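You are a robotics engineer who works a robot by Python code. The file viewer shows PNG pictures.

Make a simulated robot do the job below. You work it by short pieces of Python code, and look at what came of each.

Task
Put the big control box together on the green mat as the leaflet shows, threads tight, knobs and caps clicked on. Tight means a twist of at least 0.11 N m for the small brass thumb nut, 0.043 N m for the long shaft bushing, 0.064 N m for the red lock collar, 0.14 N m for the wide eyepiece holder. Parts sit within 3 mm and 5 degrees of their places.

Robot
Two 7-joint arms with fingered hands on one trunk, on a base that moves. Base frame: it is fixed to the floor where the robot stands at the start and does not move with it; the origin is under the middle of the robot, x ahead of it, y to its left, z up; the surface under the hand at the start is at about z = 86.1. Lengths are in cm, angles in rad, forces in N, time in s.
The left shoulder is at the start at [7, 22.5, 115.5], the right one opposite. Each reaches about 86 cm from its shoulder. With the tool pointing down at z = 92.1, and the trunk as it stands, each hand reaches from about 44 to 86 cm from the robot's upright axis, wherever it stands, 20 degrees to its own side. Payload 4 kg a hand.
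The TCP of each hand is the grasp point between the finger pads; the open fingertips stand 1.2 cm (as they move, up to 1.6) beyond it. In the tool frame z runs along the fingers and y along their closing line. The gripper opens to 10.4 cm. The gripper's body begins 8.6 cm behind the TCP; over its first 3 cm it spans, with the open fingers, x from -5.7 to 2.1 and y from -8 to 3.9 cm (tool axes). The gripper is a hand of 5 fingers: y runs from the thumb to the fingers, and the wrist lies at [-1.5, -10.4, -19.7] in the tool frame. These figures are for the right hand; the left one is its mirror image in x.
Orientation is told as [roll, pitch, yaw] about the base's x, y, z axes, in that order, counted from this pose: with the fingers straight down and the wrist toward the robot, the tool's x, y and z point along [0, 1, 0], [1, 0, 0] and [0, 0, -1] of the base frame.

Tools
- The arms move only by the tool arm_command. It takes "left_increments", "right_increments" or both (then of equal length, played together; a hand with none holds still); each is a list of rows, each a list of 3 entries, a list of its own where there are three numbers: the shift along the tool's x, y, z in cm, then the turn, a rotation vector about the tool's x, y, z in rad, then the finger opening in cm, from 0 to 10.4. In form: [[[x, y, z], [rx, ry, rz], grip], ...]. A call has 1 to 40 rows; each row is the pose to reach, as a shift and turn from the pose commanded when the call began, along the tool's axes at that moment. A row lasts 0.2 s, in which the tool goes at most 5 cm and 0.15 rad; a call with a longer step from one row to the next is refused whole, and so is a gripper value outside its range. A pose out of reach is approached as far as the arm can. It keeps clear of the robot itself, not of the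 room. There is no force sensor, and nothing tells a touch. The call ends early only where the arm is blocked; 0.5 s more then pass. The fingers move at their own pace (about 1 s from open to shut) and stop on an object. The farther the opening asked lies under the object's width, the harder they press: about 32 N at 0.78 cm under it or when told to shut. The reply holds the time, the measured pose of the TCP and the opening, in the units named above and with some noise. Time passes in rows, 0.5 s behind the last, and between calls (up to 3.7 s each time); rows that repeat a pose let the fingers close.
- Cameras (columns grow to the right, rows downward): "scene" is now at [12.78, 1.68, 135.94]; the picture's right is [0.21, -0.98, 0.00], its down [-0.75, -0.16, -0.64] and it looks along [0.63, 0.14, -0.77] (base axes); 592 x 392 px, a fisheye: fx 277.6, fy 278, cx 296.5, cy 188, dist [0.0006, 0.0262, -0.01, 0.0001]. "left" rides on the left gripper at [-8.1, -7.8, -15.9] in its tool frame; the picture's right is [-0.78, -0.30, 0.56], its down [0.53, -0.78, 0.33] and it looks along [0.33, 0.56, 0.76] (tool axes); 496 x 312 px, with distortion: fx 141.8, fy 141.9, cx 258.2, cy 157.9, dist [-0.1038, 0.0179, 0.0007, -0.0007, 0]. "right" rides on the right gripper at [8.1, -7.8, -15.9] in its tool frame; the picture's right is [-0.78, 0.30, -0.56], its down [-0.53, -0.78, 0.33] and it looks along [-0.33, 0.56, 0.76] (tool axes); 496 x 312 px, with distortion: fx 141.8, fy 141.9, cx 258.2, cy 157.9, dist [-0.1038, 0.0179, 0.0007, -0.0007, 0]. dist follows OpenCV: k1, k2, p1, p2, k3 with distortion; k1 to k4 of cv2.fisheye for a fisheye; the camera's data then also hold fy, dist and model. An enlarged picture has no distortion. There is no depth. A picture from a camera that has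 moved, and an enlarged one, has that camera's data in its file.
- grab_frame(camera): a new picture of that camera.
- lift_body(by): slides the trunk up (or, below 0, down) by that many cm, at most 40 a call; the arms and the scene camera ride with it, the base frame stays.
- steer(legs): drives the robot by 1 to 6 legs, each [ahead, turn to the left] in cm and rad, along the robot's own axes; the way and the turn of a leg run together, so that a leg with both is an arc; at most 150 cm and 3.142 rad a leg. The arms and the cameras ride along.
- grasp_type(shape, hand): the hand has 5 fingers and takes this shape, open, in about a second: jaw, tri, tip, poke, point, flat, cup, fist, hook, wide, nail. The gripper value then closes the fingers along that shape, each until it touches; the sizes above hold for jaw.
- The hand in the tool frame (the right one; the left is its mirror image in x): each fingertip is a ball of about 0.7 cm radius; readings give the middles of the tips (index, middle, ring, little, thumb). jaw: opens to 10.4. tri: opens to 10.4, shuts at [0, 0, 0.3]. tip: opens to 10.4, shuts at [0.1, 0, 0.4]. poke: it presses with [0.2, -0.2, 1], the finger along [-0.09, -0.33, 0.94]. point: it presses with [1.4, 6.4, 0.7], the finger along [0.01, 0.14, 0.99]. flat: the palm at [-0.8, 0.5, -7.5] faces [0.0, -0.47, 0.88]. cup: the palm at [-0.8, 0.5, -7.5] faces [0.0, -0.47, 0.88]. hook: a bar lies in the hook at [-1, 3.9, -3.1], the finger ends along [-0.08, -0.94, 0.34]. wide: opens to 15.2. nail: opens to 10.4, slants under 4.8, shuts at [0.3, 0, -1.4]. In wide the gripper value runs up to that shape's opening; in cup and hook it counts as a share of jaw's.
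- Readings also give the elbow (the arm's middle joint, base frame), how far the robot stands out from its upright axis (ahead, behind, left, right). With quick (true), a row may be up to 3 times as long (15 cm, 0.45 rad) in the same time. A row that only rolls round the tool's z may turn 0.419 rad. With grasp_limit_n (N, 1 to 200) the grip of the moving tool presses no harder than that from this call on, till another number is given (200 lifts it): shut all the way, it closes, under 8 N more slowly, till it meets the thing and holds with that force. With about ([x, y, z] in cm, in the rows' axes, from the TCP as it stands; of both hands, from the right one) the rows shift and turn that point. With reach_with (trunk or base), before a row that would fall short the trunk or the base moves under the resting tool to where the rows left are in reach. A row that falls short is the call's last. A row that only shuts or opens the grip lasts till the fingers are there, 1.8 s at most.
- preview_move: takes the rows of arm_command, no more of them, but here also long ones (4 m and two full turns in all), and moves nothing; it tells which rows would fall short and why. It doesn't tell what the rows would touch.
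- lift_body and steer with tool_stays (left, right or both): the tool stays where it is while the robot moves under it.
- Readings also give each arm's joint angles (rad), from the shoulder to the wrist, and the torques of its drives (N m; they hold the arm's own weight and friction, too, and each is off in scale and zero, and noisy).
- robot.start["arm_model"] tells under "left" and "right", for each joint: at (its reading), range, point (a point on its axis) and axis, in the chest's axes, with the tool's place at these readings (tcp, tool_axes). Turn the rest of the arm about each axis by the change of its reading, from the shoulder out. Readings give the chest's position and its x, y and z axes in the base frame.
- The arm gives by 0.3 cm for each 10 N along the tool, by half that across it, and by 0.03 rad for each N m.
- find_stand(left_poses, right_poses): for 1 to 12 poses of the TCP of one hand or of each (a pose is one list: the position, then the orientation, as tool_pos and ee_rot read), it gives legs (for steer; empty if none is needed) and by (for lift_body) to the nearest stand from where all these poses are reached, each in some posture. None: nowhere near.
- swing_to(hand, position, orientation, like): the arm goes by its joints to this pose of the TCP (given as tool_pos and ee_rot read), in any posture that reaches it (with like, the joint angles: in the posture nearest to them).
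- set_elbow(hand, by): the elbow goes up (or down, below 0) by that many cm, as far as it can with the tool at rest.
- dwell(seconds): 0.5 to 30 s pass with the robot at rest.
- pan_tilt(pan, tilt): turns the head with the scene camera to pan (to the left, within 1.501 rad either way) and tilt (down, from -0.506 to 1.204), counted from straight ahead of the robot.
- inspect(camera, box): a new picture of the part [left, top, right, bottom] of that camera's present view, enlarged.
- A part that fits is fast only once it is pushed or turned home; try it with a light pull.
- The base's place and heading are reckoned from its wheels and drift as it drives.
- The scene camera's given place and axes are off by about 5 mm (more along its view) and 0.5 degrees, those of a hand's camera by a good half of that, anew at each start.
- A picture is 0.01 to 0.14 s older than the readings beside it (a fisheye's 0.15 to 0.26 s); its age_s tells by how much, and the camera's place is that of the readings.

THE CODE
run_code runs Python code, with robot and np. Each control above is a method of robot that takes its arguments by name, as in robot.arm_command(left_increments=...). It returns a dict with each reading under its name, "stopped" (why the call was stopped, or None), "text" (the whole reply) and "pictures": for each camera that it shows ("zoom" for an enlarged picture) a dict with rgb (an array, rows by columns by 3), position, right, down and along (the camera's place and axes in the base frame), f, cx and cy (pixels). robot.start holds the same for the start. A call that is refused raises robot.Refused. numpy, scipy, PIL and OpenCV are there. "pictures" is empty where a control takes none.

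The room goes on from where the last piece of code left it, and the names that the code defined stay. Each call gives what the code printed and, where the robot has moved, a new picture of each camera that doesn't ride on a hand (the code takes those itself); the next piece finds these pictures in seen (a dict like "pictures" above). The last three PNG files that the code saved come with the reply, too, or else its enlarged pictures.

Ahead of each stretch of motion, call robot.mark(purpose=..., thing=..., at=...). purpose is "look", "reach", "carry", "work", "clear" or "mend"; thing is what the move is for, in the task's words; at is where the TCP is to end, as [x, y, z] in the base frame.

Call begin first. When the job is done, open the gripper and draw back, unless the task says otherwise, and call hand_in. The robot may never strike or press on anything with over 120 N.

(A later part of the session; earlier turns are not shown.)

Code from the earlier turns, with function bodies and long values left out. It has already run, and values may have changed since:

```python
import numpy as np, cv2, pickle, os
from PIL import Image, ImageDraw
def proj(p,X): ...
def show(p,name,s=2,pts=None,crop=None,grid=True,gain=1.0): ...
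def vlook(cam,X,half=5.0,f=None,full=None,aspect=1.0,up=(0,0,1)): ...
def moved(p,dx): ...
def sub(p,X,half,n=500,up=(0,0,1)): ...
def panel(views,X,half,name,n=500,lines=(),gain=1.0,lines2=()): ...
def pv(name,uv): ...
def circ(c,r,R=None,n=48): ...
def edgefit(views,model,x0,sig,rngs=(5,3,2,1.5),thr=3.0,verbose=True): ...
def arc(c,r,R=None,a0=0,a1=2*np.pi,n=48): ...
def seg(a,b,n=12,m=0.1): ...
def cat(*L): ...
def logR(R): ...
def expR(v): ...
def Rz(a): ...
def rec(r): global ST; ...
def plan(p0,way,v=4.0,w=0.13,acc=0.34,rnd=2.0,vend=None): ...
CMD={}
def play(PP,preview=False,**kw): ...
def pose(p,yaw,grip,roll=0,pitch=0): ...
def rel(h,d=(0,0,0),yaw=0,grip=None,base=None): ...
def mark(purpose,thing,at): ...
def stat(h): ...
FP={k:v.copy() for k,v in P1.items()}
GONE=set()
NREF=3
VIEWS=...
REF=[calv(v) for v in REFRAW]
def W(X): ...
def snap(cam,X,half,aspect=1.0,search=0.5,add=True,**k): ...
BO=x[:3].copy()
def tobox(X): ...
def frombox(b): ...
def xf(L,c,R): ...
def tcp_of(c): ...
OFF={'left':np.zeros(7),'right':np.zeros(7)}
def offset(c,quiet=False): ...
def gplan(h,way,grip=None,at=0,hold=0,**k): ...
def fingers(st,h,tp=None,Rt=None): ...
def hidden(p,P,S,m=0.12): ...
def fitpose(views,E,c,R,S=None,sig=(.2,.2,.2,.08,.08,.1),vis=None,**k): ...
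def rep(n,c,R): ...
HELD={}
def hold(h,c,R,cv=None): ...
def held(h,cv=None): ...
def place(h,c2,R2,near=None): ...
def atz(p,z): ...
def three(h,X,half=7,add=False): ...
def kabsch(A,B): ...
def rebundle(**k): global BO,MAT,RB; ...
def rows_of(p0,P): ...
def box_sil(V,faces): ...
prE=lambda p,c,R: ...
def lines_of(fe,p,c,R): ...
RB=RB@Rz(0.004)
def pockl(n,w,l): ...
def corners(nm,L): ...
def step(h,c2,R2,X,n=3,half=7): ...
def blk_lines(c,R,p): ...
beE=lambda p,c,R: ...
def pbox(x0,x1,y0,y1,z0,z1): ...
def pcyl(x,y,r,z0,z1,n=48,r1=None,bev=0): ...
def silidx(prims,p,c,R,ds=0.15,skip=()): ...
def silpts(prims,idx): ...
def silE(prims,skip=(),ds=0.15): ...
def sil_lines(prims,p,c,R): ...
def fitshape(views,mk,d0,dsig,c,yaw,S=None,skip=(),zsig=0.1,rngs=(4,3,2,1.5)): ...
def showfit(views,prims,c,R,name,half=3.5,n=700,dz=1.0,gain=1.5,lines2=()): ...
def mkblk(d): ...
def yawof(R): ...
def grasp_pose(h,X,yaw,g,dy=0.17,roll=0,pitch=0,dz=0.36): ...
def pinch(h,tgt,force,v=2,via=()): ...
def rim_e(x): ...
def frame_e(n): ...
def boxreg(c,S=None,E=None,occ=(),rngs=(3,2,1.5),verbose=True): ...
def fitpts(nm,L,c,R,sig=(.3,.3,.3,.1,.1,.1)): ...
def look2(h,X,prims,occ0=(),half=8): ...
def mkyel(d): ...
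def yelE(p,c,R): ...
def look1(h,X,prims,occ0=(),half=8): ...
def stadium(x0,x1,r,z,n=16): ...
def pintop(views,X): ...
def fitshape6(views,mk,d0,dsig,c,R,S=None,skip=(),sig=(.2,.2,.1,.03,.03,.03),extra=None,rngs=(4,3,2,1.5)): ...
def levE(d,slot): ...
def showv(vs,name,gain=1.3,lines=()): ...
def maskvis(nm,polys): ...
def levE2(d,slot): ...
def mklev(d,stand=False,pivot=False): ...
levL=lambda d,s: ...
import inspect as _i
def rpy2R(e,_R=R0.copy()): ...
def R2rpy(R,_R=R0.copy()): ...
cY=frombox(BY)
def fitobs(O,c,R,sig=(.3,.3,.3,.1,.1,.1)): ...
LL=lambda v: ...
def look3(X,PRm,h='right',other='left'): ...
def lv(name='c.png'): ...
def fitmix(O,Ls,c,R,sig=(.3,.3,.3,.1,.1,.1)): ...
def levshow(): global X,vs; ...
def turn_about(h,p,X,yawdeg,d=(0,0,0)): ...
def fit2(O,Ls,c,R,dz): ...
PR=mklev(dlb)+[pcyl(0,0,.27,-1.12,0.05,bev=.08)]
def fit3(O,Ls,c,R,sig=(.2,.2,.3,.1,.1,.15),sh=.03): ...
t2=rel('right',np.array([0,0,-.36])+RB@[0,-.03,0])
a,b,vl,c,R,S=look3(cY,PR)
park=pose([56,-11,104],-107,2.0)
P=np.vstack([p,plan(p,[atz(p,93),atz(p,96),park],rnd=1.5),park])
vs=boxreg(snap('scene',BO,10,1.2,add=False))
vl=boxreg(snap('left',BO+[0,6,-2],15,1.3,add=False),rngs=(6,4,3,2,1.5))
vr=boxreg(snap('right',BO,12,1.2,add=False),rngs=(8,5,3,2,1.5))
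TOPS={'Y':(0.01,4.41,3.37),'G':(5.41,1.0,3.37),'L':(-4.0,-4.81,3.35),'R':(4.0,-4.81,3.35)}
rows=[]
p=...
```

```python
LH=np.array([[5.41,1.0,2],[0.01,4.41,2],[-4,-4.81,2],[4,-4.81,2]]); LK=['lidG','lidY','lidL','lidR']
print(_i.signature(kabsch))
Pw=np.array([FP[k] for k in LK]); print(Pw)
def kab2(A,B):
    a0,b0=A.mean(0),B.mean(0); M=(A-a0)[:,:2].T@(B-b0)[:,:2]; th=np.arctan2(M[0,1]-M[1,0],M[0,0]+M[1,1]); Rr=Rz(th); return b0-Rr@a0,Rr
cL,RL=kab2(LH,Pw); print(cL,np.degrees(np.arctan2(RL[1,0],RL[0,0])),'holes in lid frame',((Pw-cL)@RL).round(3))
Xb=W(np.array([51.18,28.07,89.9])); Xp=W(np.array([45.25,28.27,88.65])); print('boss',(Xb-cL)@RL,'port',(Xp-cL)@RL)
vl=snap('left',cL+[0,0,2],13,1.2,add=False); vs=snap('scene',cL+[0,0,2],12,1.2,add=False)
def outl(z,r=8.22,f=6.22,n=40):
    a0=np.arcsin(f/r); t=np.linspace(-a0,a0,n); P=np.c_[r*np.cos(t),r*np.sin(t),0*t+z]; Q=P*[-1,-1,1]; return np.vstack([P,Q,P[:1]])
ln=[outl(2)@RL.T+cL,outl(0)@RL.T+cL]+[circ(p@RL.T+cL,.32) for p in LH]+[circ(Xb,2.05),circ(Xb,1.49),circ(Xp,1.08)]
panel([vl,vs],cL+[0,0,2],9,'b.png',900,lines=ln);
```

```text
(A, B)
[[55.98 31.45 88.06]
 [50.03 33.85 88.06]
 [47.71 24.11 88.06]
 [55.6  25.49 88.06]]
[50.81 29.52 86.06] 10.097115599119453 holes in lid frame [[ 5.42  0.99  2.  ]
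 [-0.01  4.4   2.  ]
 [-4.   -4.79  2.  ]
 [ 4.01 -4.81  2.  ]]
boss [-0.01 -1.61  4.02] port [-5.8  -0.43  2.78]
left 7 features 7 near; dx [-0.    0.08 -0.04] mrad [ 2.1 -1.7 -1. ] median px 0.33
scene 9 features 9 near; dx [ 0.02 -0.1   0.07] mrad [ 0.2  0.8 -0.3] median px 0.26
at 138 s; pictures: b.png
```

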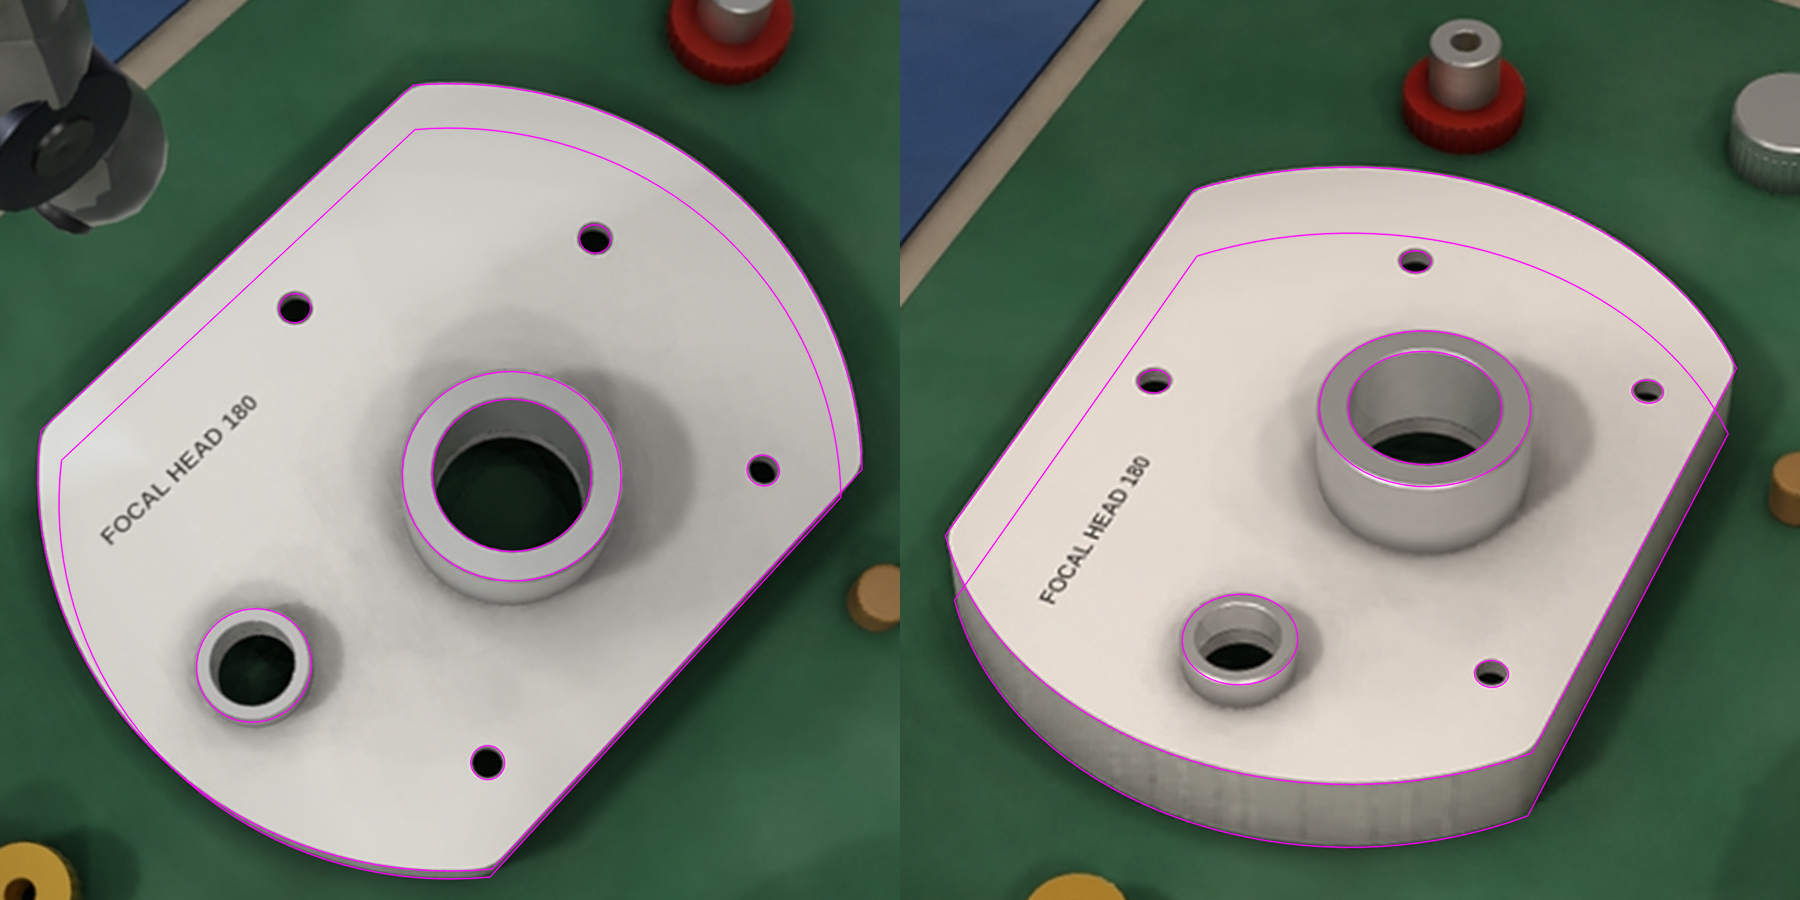

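```python
def lidE(q=None):
    q=LQ if q is None else q
    r,f=q['r'],q['f']; a0=np.arcsin(f/r)-.05; xe=np.sqrt(r*r-f*f)
    L=[arc([0,0,2],r,None,-a0,a0,44),arc([0,0,2],r,None,np.pi-a0,np.pi+a0,44),seg([-xe,f,2],[xe,f,2],34,.04),seg([-xe,-f,2],[xe,-f,2],34,.04)]
    for k in ('G','Y','L','R','bo','bi','po'): L.append(arc(q[k][:3],q[k][3],None,n=14 if len(k)==1 else 36))
    return cat(*L)
LQ={'r':8.22,'f':6.22,'G':np.r_[5.41,1,2,.34],'Y':np.r_[0,4.4,2,.34],'L':np.r_[-4,-4.8,2,.3],'R':np.r_[4,-4.8,2,.3],'bo':np.r_[0,-1.6,4.0,2.05],'bi':np.r_[0,-1.6,4.0,1.49],'po':np.r_[-5.8,-.4,2.78,1.08]}
VV=[vl,vs]+[REF[i] for i in range(NREF) if 'lidG' in VIEWS[i]['obs']]
print(len(VV))
cL,RL=fitpose(VV,lidE(),cL,RL,sig=(.1,.1,.1,.005,.005,.01),rngs=(3,2,1.5)); print(cL,np.degrees(np.arctan2(RL[1,0],RL[0,0])),np.degrees(RL[:2,2]))
for k in ('G','Y','L','R','bo','bi','po'):
    x=edgefit(VV,lambda x,i,p:xf(arc(x[:3],x[3]),cL,RL),LQ[k],[.05,.05,.05,.05],rngs=(2,1.5),verbose=False); print(k,x.round(3))
offset(vl)
XB=cL+RL@[0,-1.6,3.0]
g=grasp_pose('left',XB,15,5.8,dy=0.1); print(g)
gp=g.copy(); gp[6]=0
HELD['left']=(rpy2R(g[3:6]+OFF['left'][3:6]).T@(cL-g[:3]-OFF['left'][:3]),rpy2R(g[3:6]+OFF['left'][3:6]).T@RL)
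tg=place('left',frombox([0,0,2.2]),RB,near=-110); print(tg[:3],np.degrees(tg[3:6]))
print(play({'left':plan(CMD['left'],[g,atz(g,98.5),atz(tg,98.5),tg,atz(tg,93.5)])},preview=True))
```

```text
5
  fit: [('281/320', 0.29), ('283/320', 0.19), ('281/320', 0.24), ('289/320', 0.29), ('200/320', 0.23)]
[50.82 29.53 86.09] 10.090268141942891 [0.01 0.01]
G [5.43 1.01 1.98 0.34]
Y [0.01 4.41 1.99 0.34]
L [-4.01 -4.81  2.02  0.28]
R [ 4.01 -4.8   2.    0.28]
bo [-0.01 -1.61  4.02  2.04]
bi [ 0.01 -1.59  3.96  1.49]
po [-5.8  -0.42  2.82  1.05]
left seen-cmd [ 0.16 -0.15 -0.09] [ 0.09  0.1  -0.13]  raw-cmd [ 0.13 -0.26 -0.08] [-0.    0.22 -0.07]
[51.02 28.17 89.54 -0.   -0.    0.26  5.8 ]
[45.91  8.73 95.77] [  -0.09   -0.11 -110.35]
every row is in reach
left fingertips at the last pose, as now bent (base frame): [[44.6, 5.2, 93.1], [46.9, 8.8, 98.2], [48.5, 8.5, 99.0], [49.6, 8.2, 99.7], [47.3, 12.3, 93.2]]
at 138 s; pictures: scene
```

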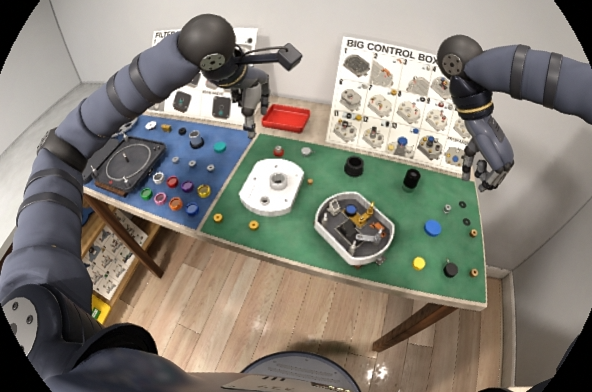

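```python
mark('reach','lid',g)
rec(robot.grasp_type(shape='tri',hand='left')); CMD['left'][6]=10.4
P=gplan('left',[atz(g,94),g],5.8,at=0,hold=0,v=4); P=np.vstack([P,P[-1]]); P[-1,6]=0
play({'left':P},grasp_limit_n=20); stat('left')
vl=snap('left',cL+[0,0,2],11,1.2,add=False)
panel([vl],cL+[0,0,2],9,'b.png',900,lines=ln);
```

```text
left t 142.0 pos [51.09, 28.17, 89.51] rot [0.0, 0.002, 0.262] gap 3.6 | cmd [51.02 28.17 89.54] [-0.1 -0.1 15.1] 0.0
   q [1.173, 0.764, -1.297, 2.021, 0.71, -1.445, 1.204] tips [[-0.93, 2.43, 0.41], [0.89, 2.28, 0.44], [2.5, -0.78, -5.49], [3.59, -0.76, -6.23], [-0.01, -3.01, 0.35]] chest [3.13, 0.41, 115.53]
left 3 features 3 near; dx [-0.02 -0.15  0.01] mrad [-2.4  0.3 -0.9] median px 0.12
at 142 s; pictures: scene, b.png
```

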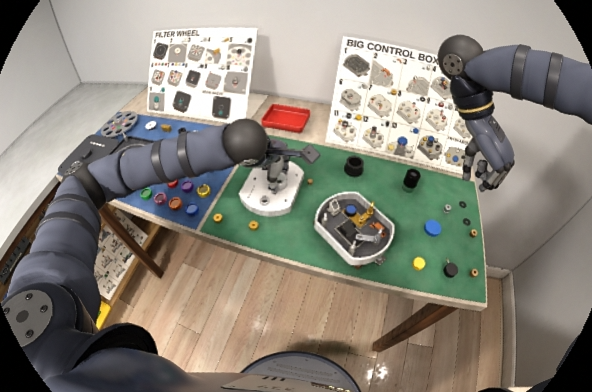

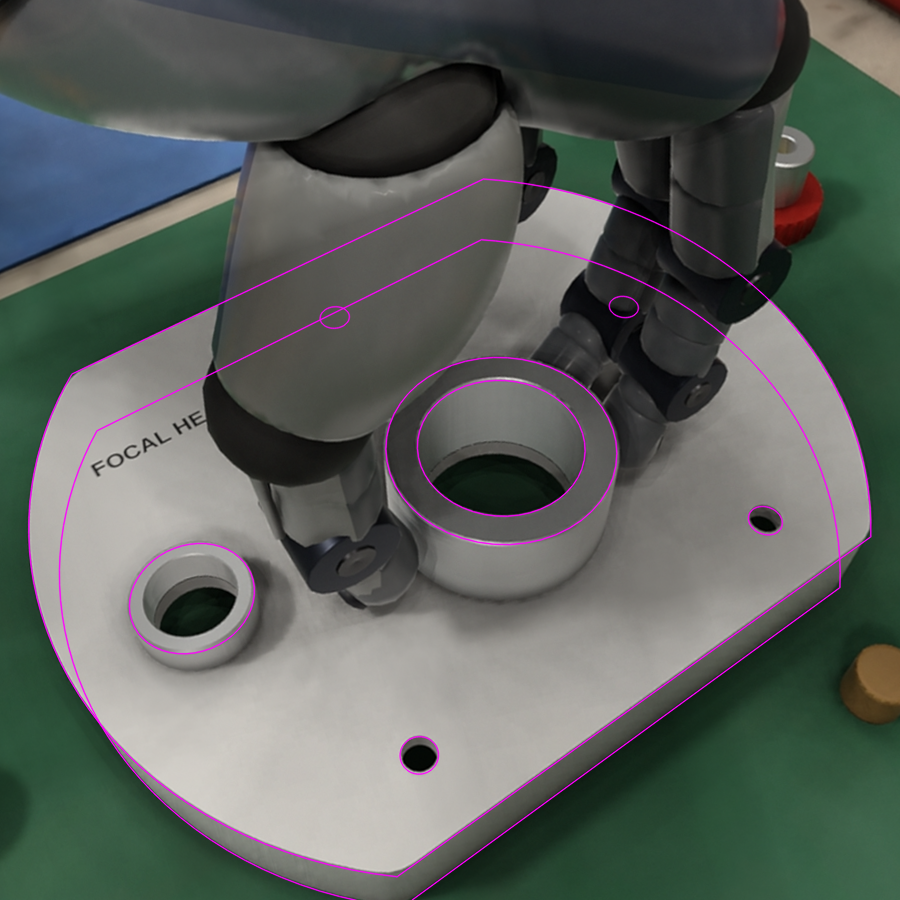

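```python
S=fingers(ST,'left',*tcp_of(vl))
c1,R1=fitpose([vl],lidE(),cL,RL,S=S,sig=(.1,.1,.05,.003,.003,.01),rngs=(4,3,2,1.5)); print(c1-cL,np.degrees(logR(R1@RL.T)))
hold('left',c1,R1,vl); print(HELD['left'][0])
for k in LK: GONE.add(k) if isinstance(GONE,set) else GONE.append(k)
OFF['left']=np.array([.2,-.15,-.08,0,0,0,0])
tg=place('left',frombox([0,0,2.4]),RB,near=-110); print(tg[:3],np.degrees(tg[3:6]))
mark('carry','lid',place('left',BO,RB,near=-110))
p=CMD['left']
P=gplan('left',[atz(p,98.7),atz(tg,98.7),tg],hold=2,rnd=2.0,w=.12)
lidlow=[ (q[2]-3.5, np.linalg.norm(q[:2]-BO[:2])) for q in P]; print(np.round(lidlow,1).tolist())
play({'left':P}); stat('left')
```

```text
fit: [('185/300', 0.18)]
[ 0.  0. -0.] [-0.2  -0.01  0.06]
[1.52 0.01 3.36]
[45.9   8.69 95.96] [   0.12    0.04 -110.58]
[[87.4, 20.5], [90.1, 20.5], [94.0, 20.4], [95.2, 19.4], [95.2, 18.3], [95.2, 17.3], [95.2, 16.2], [95.2, 15.1], [95.2, 14.0], [95.2, 12.9], [95.2, 11.9], [95.2, 10.8], [95.2, 9.7], [95.2, 8.6], [95.2, 7.6], [95.2, 6.5], [95.2, 5.5], [95.2, 4.5], [95.2, 3.5], [95.2, 2.6], [95.2, 1.9], [93.8, 1.8], [92.5, 1.8], [92.5, 1.8], [92.5, 1.8]]
left t 147.2 pos [45.87, 8.64, 95.88] rot [0.0, -0.002, -1.931] gap 3.08 | cmd [45.9   8.69 95.96] [   0.1    0.  -110.6] 0.0
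   q [1.297, 0.33, -1.196, 1.604, 1.847, -1.484, -0.951] tips [[-0.88, 2.22, 0.39], [0.9, 2.21, 0.45], [2.5, -0.43, -6.6], [3.71, -0.61, -7.03], [-0.03, -2.71, 0.25]] chest [3.09, 0.26, 115.36]
at 147 s; pictures: scene
```

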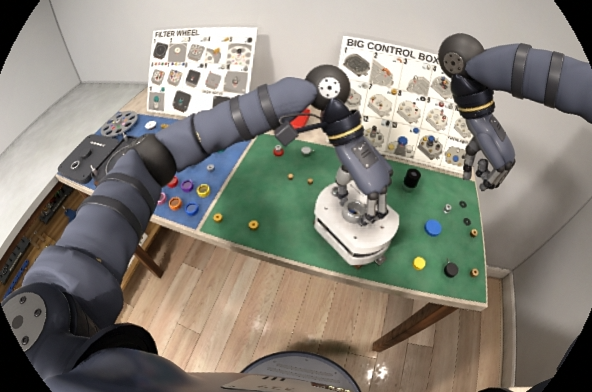

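```python
z=vlook('scene',np.array([52,27,86.5]),9,aspect=1.3); show(z,'c.png',1.5)
vl=snap('left',BO+[0,0,2],13,1.2,add=False); vs=snap('scene',BO+[0,0,2],12,1.2,add=False); vr=snap('right',BO+[0,0,2],12,1.2,add=False)
c,R=held('left',vl); rep('pred',c,R)
LN=lambda c,R:[outl(2)@R.T+c]+[circ(p@R.T+c,.32) for p in LH]
panel([vl,vs,vr],BO+[0,0,2],10,'b.png',660,lines=LN(c,R),lines2=[frombox(outl(0))]);
```

```text
too few 0
too few 0
too few 0
pred box pos [-0.02 -0.08  2.55] yaw -0.09 lean (u,v) deg [-0.08  0.03]
at 147 s; pictures: c.png, b.png
```

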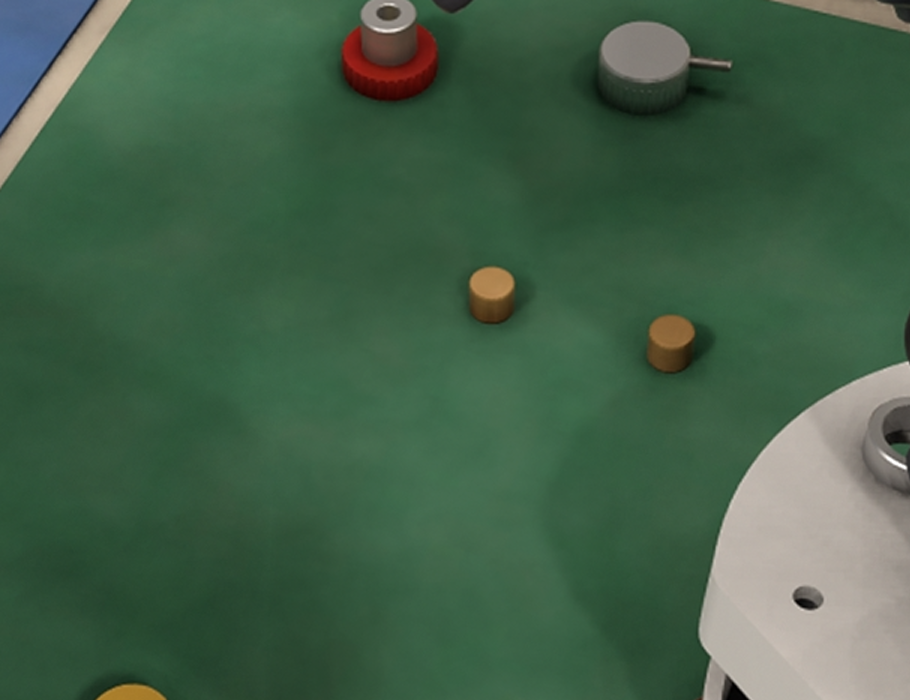

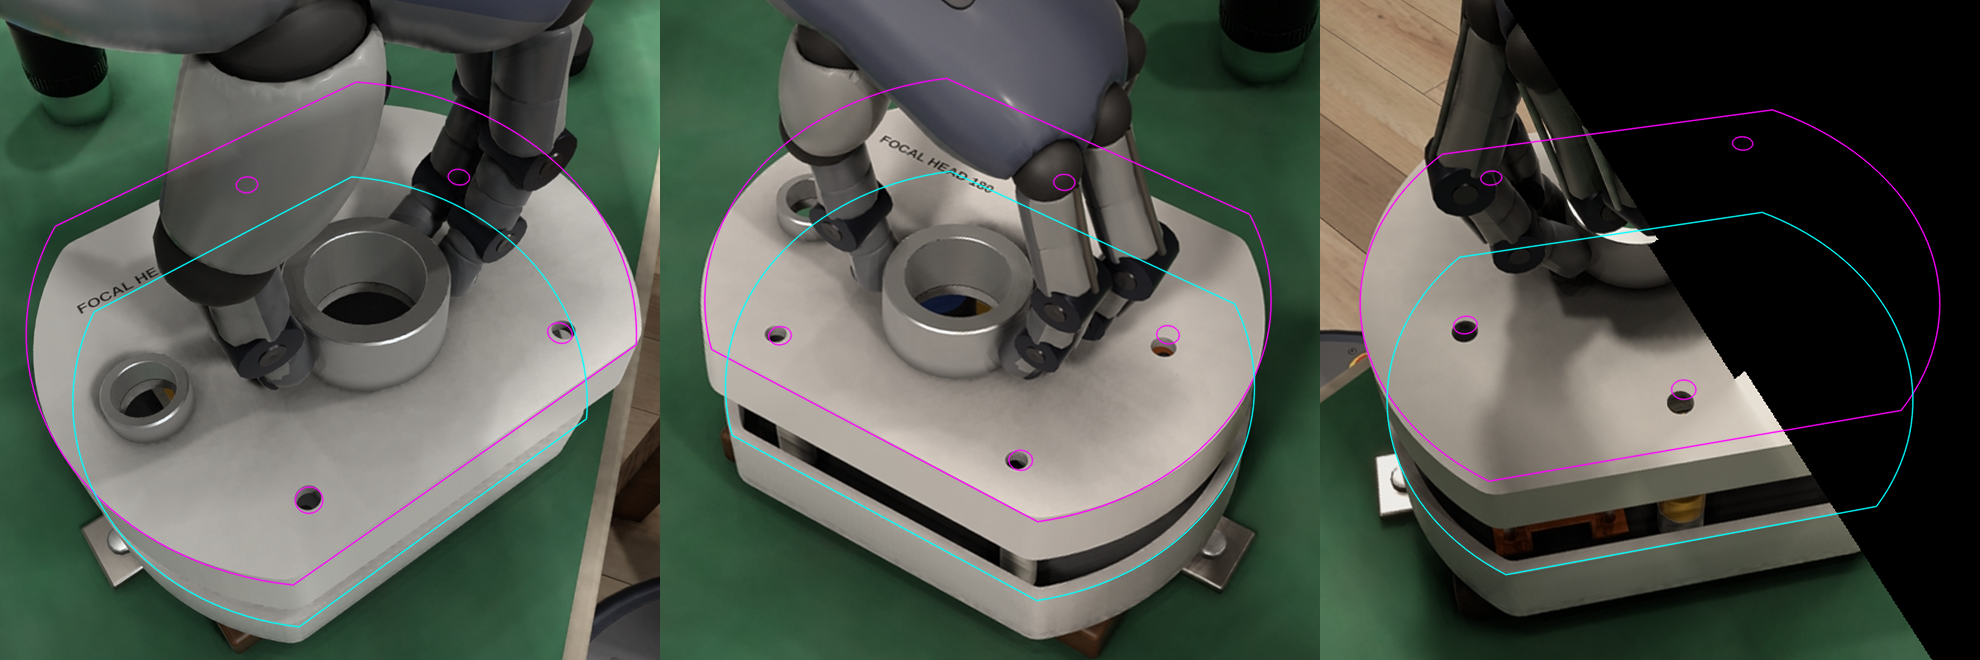

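```python
print([(i,REF[i]['cam'],tobox(REF[i]['position']).round(0).tolist()) for i in range(NREF)])
def outE(z,r=8.22,f=6.22,n=44):
    a0=np.arcsin(f/r)-.05; xe=np.sqrt(r*r-f*f)
    return cat(arc([0,0,z],r,None,-a0,a0,n),arc([0,0,z],r,None,np.pi-a0,np.pi+a0,n),seg([-xe,f,z],[xe,f,z],int(n*.8),.04),seg([-xe,-f,z],[xe,-f,z],int(n*.8),.04))
def facing(p,E,c=BO,R=RB):
    P=E[0]; n=np.where((np.abs(P[:,1])>np.abs(P[:,1]).max()-.02)[:,None],P*[0,1,0],P*[1,1,0]); n=n/np.linalg.norm(n,axis=1,keepdims=True)
    d=(p['position']-c)@R-P; d/=np.linalg.norm(d,axis=1,keepdims=True); return (n*d).sum(1)>0.12
VB=[REF[i] for i in range(NREF) if any(k.startswith('boss') or k.startswith('wid') for k in VIEWS[i]['obs'])]
E0=outE(-2.4); OK=[facing(p,E0) for p in VB]
x=edgefit(VB,lambda x,i,p:(xf([e[OK[i]] for e in outE(*x)],BO,RB) if OK[i].sum()>3 else None),[-2.4,8.22,6.22],[.3,.03,.03],rngs=(8,5,3,2,1.5)); print(x); WB=x
panel(VB[:3],BO+[0,0,-2],11,'b.png',660,lines=[frombox(outl(x[0],x[1],x[2]))]);
lf=vlook('scene',np.array([86,8,97.]),16,aspect=1.7); show(lf,'c.png',1.6)
```

```text
[(0, 'scene', [21.0, -28.0, 47.0]), (1, 'left', [-4.0, -8.0, 47.0]), (2, 'right', [19.0, 1.0, 45.0])]
  fit: [('61/62', 0.06), ('41/41', 0.14)]
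[-2.5   8.22  6.22]
at 147 s; pictures: b.png, c.png
```

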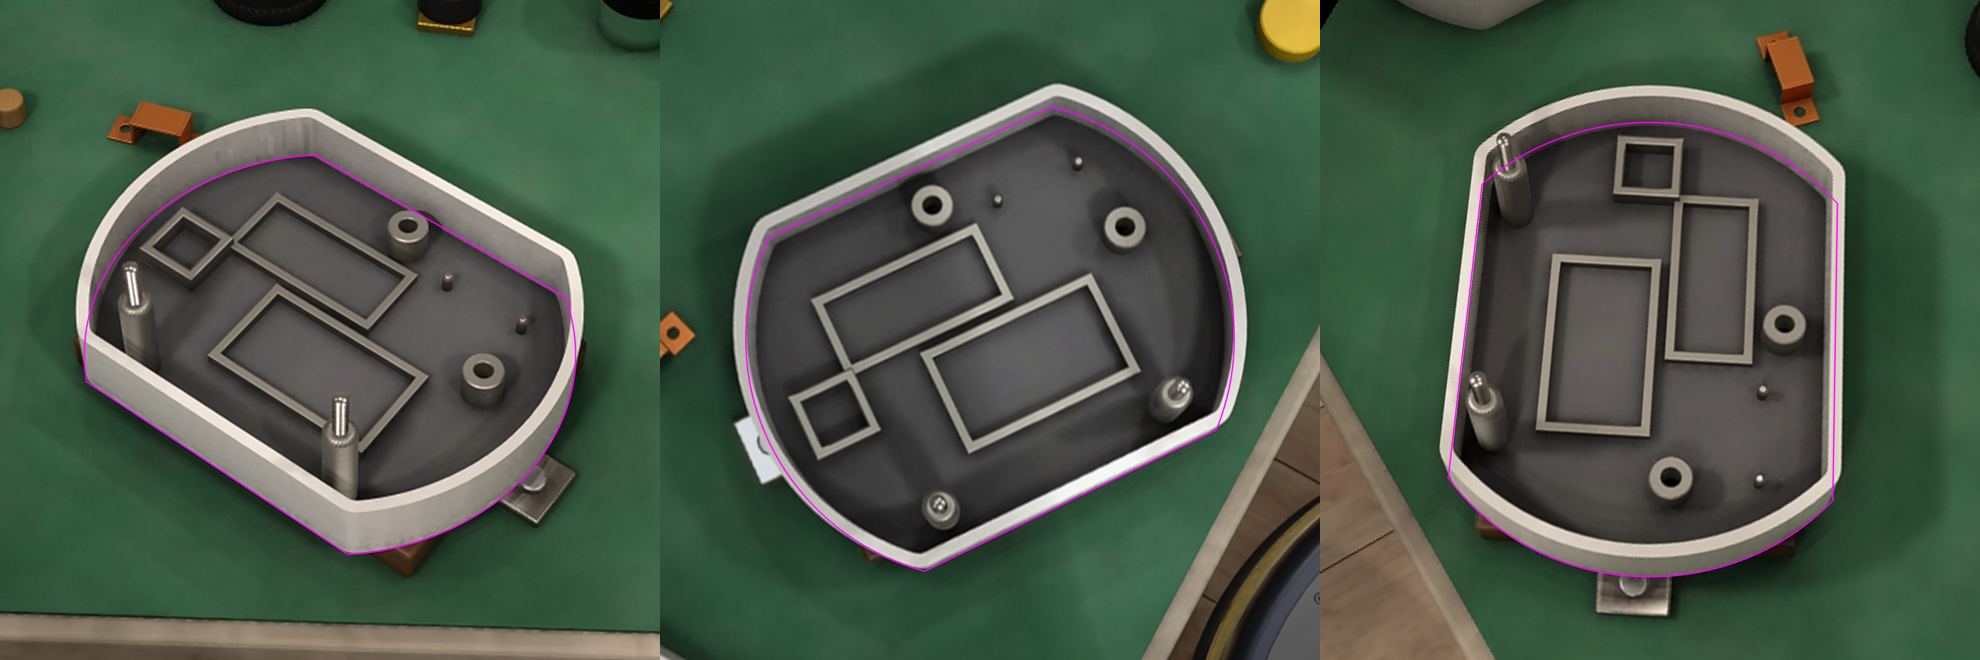

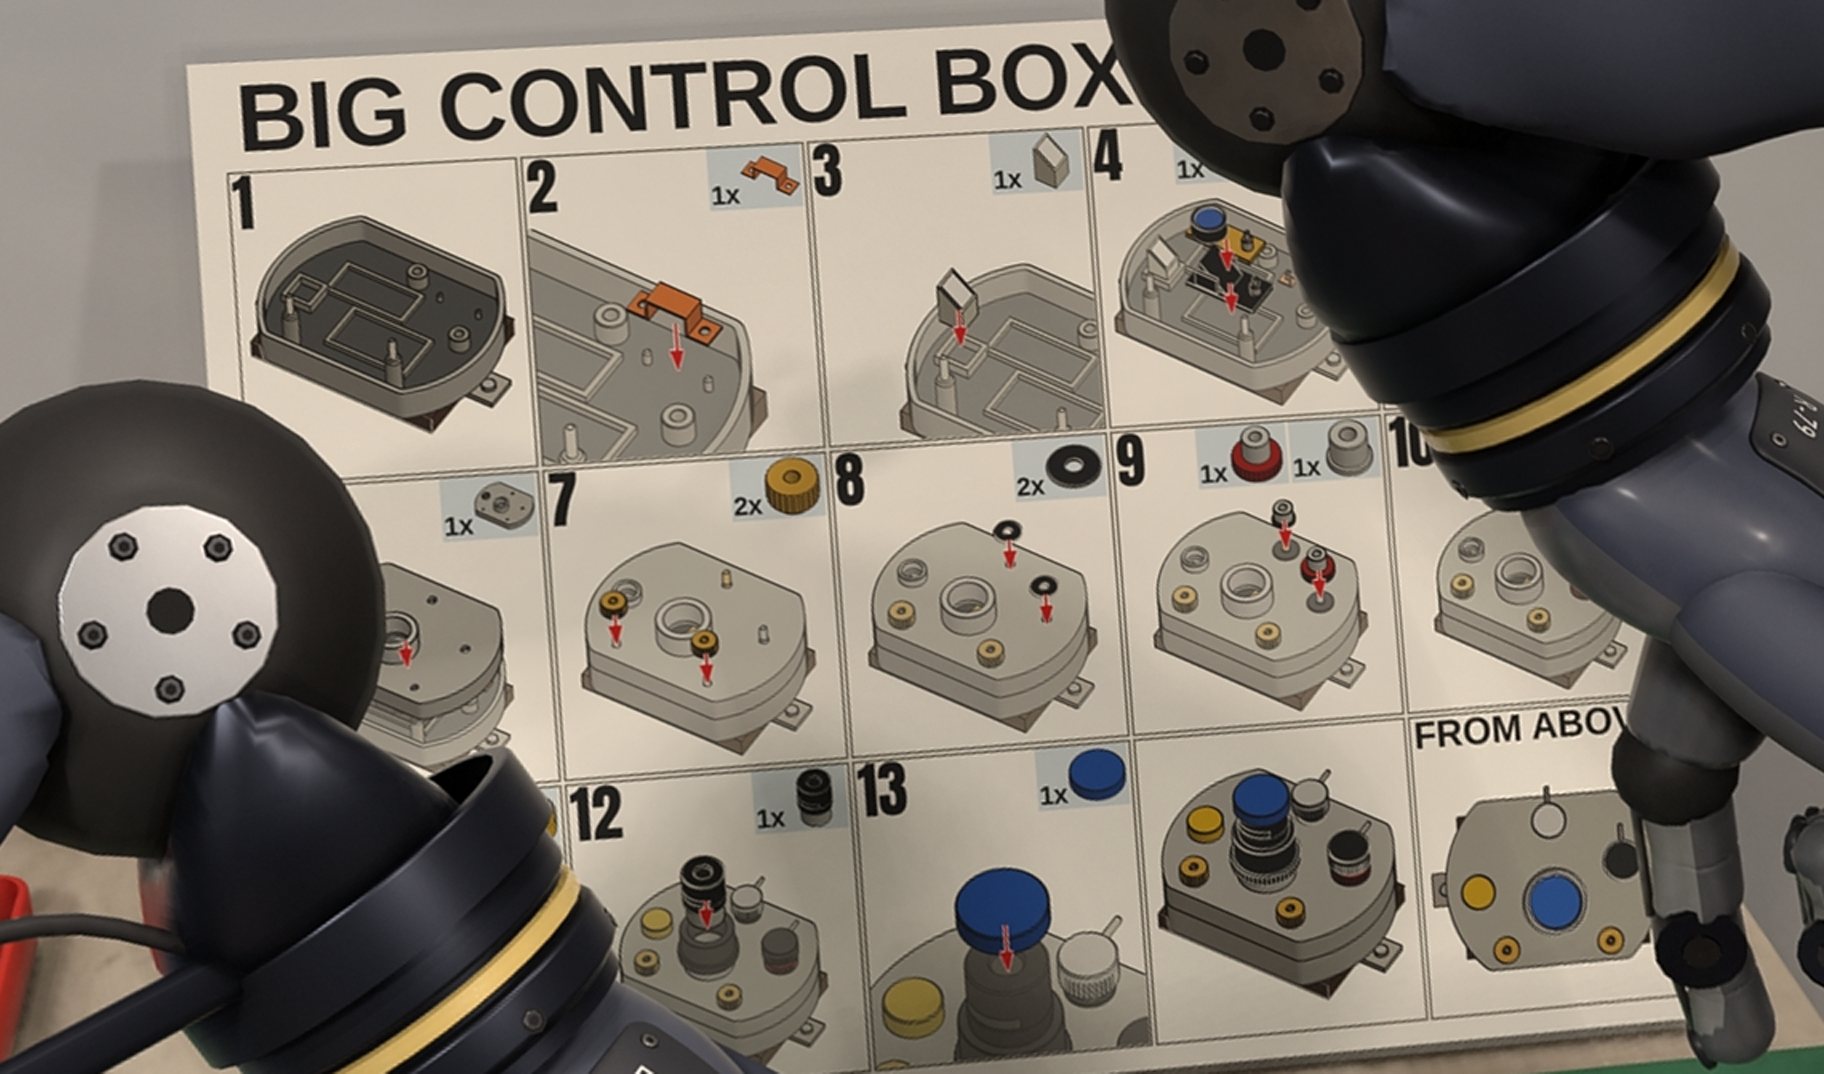

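```python
LQ.update({'G':np.r_[5.42,1.0,2,.34],'Y':np.r_[0.01,4.41,2,.34],'L':np.r_[-4.01,-4.81,2,.285],'R':np.r_[4.01,-4.8,2,.285],'bo':np.r_[0,-1.6,4.0,2.04],'bi':np.r_[0,-1.6,4.0,1.49],'po':np.r_[-5.8,-.42,2.8,1.05]})
def inhull(p,P,V,m=0.08):
    u=proj(p,V).astype(np.float32); H=cv2.convexHull(u); ppc=p['f']/np.linalg.norm(V.mean(0)-p['position'])
    return np.array([cv2.pointPolygonTest(H,(float(q[0]),float(q[1])),True)>-m*ppc for q in proj(p,P)])
def onimg(p,P):
    q=np.round(proj(p,P)).astype(int); H,W_=p['rgb'].shape[:2]; ok=(q[:,0]>8)&(q[:,0]<W_-8)&(q[:,1]>8)&(q[:,1]<H-8)
    if 'blk' not in p: p['blk']=cv2.dilate((p['rgb'].max(2)==0).astype(np.uint8),np.ones((15,15),np.uint8)) if (p['rgb'].max(2)==0).mean()>.01 else np.zeros((H,W_),np.uint8)
    ok[ok]&=p['blk'][q[ok,1],q[ok,0]]==0; return ok
def handS(h,tp=None,Rt=None):
    """rough spheres for the whole hand"""
    if tp is None: tp,Rt=CMD[h][:3]+OFF[h][:3],rpy2R(CMD[h][3:6])
    s=1 if h=='right' else -1; t=np.array(ST[h+'_fingertips']); S=[fingers(ST,h,tp,Rt)]
    B=[(-1.5*s,-1,-9,3.6),(-1.5*s,-4,-12,4),(-1.5*s,-7,-16,4.5),(-1.5*s,-10,-20,5),(0,t[4][1]*.5-3.2,-6,2.2),(0,t[4][1]*.7-2.0,-3.8,1.7),(-3*s,2.2,-3.7,1.1),(-4.3*s,1.1,-4.6,1.1),(-3*s,1.5,-6.3,1.5),(-1*s,3,-6,1.6)]
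    if t[1][2]>-1: B+=[(t[1][0],t[1][1]+d,t[1][2]-z,.9) for d,z in((0,0),(.6,.8),(1.1,1.6),(1.5,2.6),(1.7,3.7))]
    else: B+=[(-1.3*s,3.1,-2.9,1.0),(-1*s,.3,-3.4,1.0),(-1.1*s,1.7,-3.1,1.0)]
    B=np.array(B); S.append(np.c_[B[:,:3]@Rt.T+tp,B[:,3]]); return np.vstack(S)
def sel(E,ok): return [e[ok] for e in E]
def joint(views,fixedE,partE,c,R,psig,csig=None,rngs=(8,5,3,2,1.5),verbose=True):
    """fixedE[i]: base-frame samples, partE[i]: part-frame samples; returns part pose and corrected views"""
    csig=csig or [np.r_[[.07]*3,[.0015]*3] if v['cam']=='scene' else np.r_[[.13]*3,[.003]*3] for v in views]
    def m(x,i,p):
        L=[]
        if fixedE[i] is not None and len(fixedE[i][0]): L.append(fixedE[i])
        if partE is not None and partE[i] is not None and len(partE[i][0]): L.append(xf(partE[i],c+x[:3],expR(x[3:6])@R))
        E=cat(*L); y=x[6+6*i:12+6*i]; Q=expR(y[3:])
        return [p['position']+(e-p['position']-y[:3])@Q for e in E]
    x=edgefit(views,m,np.zeros(6+6*len(views)),np.r_[psig,np.concatenate(csig)],rngs=rngs,verbose=verbose)
    if verbose: print('  cams',[(x[6+6*i:9+6*i].round(2).tolist(),(x[9+6*i:12+6*i]*1e3).round(1).tolist()) for i in range(len(views))])
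    return c+x[:3],expR(x[3:6])@R,[moved(v,x[6+6*i:12+6*i]) for i,v in enumerate(views)]
def lidfit(views,c,R,rngs=(8,5,3,2,1.5)):
    S=handS('left'); V=np.vstack([outl(0),outl(2)])@R.T+c; F=[];Pp=[]; Vb=pcyl(0,-1.6,2.04,2,4)@R.T+c
    for p in views:
        e1=outE(-2.5); e1=xf(sel(e1,facing(p,e1)),BO,RB); e2=outE(0); e2=xf(sel(e2,facing(p,e2)),BO,RB)
        e=cat(e1,e2); F.append(sel(e,~inhull(p,e[0],V)&onimg(p,e[0])))
        e3=outE(0); e=cat(lidE(),sel(e3,facing(p,e3,c,R))); P=e[0]@R.T+c
        Pp.append(sel(e,~hidden(p,P,S)&onimg(p,P)&~((e[0][:,2]<3)&inhull(p,P,Vb))))
    return joint(views,F,Pp,c,R,(.15,.15,.15,.02,.02,.01),rngs=rngs)
O=[(LH[2],)+pv('b',(0,0))]*0
vsP=[sub(v,BO+[0,0,2],10,660) for v in (vl,vs,vr)]
O=[(LH[2],vsP[0],np.array([308,497.])),(LH[3],vsP[0],np.array([560,330.])),(LH[2],vsP[1],np.array([116,335.])),(LH[3],vsP[1],np.array([357,460.])),(LH[0],vsP[1],np.array([504,347.])),(LH[0],vsP[2],np.array([144,331.])),(LH[1],vsP[2],np.array([360,402.]))]
c,R=fitobs(O,c,R,sig=(.5,.5,.5,.2,.2,.05)); rep('clicks',c,R)
c,R,VV=lidfit([vl,vs,vr],c,R); rep('fit',c,R)
c,R,VV=lidfit(VV,c,R,rngs=(3,2,1.5)); rep('fit',c,R)
print('holes (underside)',[tobox(c+R@(p-[0,0,.4])).round(2).tolist() for p in LH])
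panel(VV,BO+[0,0,2],10,'b.png',660,lines=LN(c,R)+[outl(0)@R.T+c],lines2=[frombox(outl(0)),frombox(outl(-2.5))]);
```

```text
res mm [0.6 1.1 0.9 0.4 0.5 0.4 0.3]
clicks box pos [-0.01 -0.34  2.25] yaw -0.5 lean (u,v) deg [0.05 5.29]
  fit: [('239/348', 0.19), ('338/413', 0.16), ('171/181', 0.13)]
  cams [([-0.03, 0.02, -0.07], [-2.2, 2.4, 0.2]), ([0.02, -0.11, -0.04], [0.5, -0.6, 0.7]), ([0.03, 0.0, -0.03], [-1.4, 3.1, -2.3])]
fit box pos [ 0.03 -0.4   2.29] yaw -0.36 lean (u,v) deg [-0.12  5.67]
  fit: [('240/349', 0.19), ('337/414', 0.16), ('171/181', 0.13)]
  cams [([0.0, -0.0, -0.0], [-0.0, 0.1, 0.1]), ([-0.0, -0.02, -0.01], [0.2, -0.1, 0.2]), ([0.01, 0.0, -0.02], [-0.0, 0.5, 0.1])]
fit box pos [ 0.03 -0.4   2.29] yaw -0.36 lean (u,v) deg [-0.12  5.68]
holes (underside) [[5.44, 0.72, 3.8], [0.06, 4.15, 3.44], [-4.01, -5.0, 4.35], [3.99, -5.05, 4.37]]
at 147 s; pictures: b.png
```

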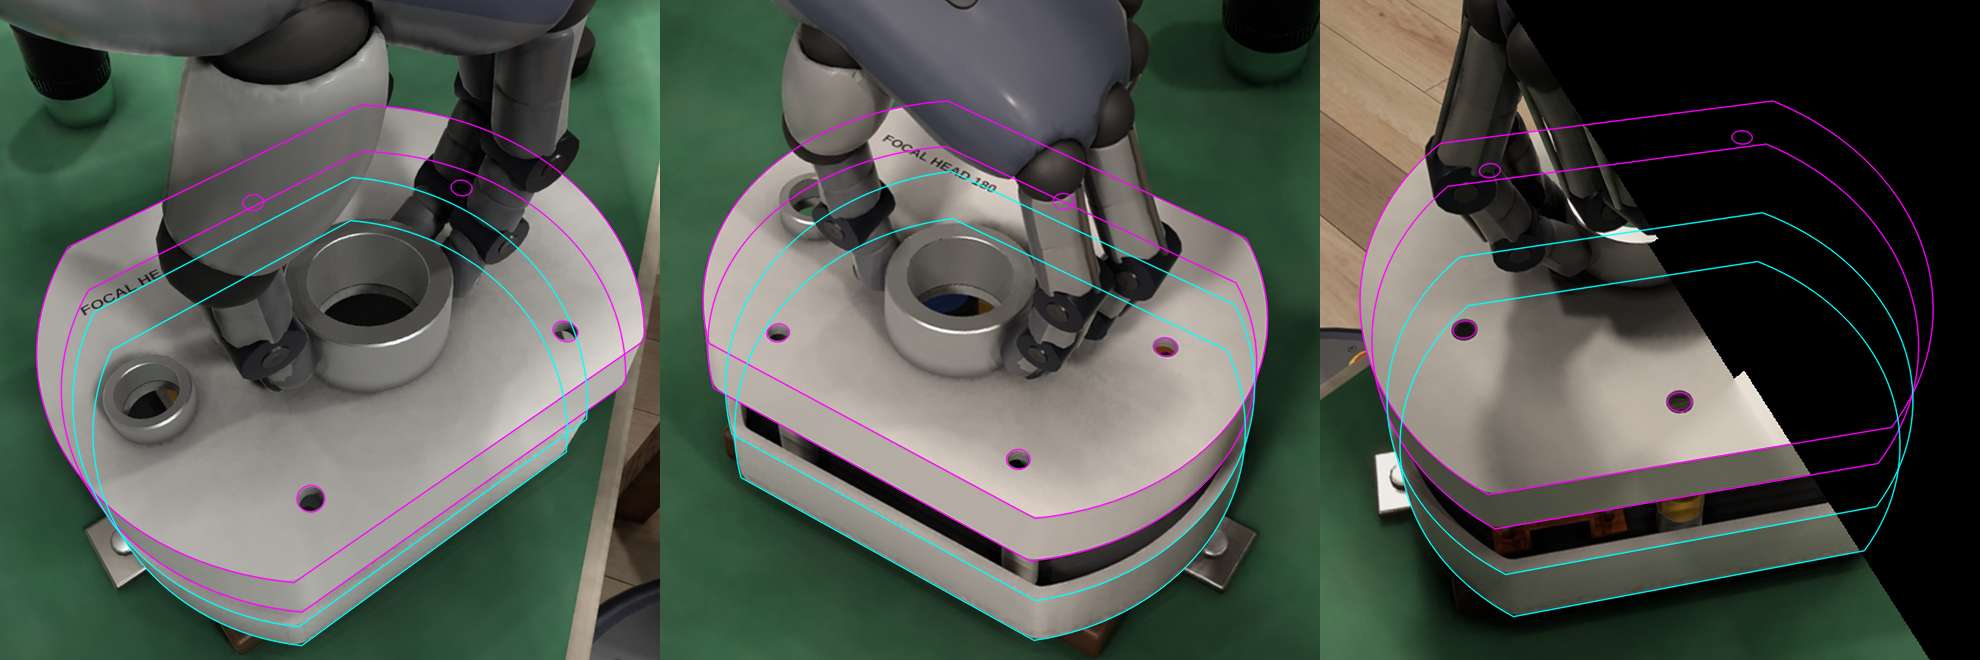

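```python
def vfix(v0,v):
    return v
offset(VV[0]); hold('left',c,R,VV[0])
tg=place('left',frombox([0,0,2.15]),RB,near=-110); print(tg[:3]-CMD['left'][:3],np.degrees(tg[3:6]))
P=gplan('left',[tg],w=.06,hold=2); play({'left':P}); stat('left')
def lidlook(half=10):
    global c,R,VV
    vl=snap('left',BO+[0,0,2],13,1.2,add=False); vs=snap('scene',BO+[0,0,2],12,1.2,add=False); vr=snap('right',BO+[0,0,2],12,1.2,add=False)
    c,R=held('left',vl); rep('pred',c,R)
    c,R,VV=lidfit([vl,vs,vr],c,R,rngs=(12,8,5,3)); c,R,VV=lidfit(VV,c,R,rngs=(3,2,1.5)); rep('fit',c,R); offset(VV[0])
    print('hole - peg',[(tobox(c+R@(p-[0,0,.4]))-p*[1,1,0]).round(2).tolist() for p in LH])
    panel(VV,BO+[0,0,2],half,'b.png',660,lines=LN(c,R)+[outl(0)@R.T+c],lines2=[frombox(outl(0)),frombox(outl(-2.5))]);
lidlook()
```

```text
left seen-cmd [ 0.07 -0.11  0.01] [-0.12 -0.24 -0.07]  raw-cmd [ 0.14 -0.09  0.07] [-0.03 -0.07 -0.09]
[ 0.05 -0.01 -0.28] [   5.8    -0.31 -110.25]
left t 148.5 pos [45.98, 8.52, 95.51] rot [0.103, -0.004, -1.918] gap 3.08 | cmd [45.95  8.68 95.67] [   5.8   -0.3 -110.2] 0.0
   q [1.269, 0.375, -1.18, 1.691, 1.787, -1.408, -0.963] tips [[-0.88, 2.22, 0.39], [0.9, 2.21, 0.45], [2.5, -0.43, -6.6], [3.71, -0.61, -7.03], [-0.03, -2.71, 0.25]] chest [3.1, 0.28, 115.36]
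too few 2
too few 0
too few 0
pred box pos [-0.13  0.09  2.2 ] yaw 0.23 lean (u,v) deg [ 0.29 -0.14]
  fit: [('194/347', 0.42), ('328/393', 0.24), ('155/190', 0.17)]
  cams [([0.55, -0.19, -0.27], [1.2, 24.3, -0.2]), ([0.92, -0.45, 0.08], [6.8, 15.6, 1.1]), ([0.68, -0.17, -0.75], [3.8, 20.1, -1.7])]
  fit: [('200/343', 0.34), ('319/391', 0.21), ('144/204', 0.12)]
  cams [([0.02, -0.02, 0.04], [1.0, 1.1, -0.7]), ([0.03, -0.02, 0.04], [0.8, 0.8, -0.6]), ([-0.01, -0.01, 0.02], [-1.1, 0.6, -1.3])]
fit box pos [-0.02  0.16  1.73] yaw 0.31 lean (u,v) deg [-0.03  2.6 ]
left seen-cmd [ 0.37 -0.23 -0.35] [-1.36 -0.35  0.12]  raw-cmd [ 0.2  -0.05  0.06] [0.04 0.04 0.16]
hole - peg [[-0.03, 0.26, 3.28], [-0.04, 0.23, 3.13], [0.01, 0.21, 3.54], [0.01, 0.26, 3.55]]
at 149 s; pictures: scene, b.png
```

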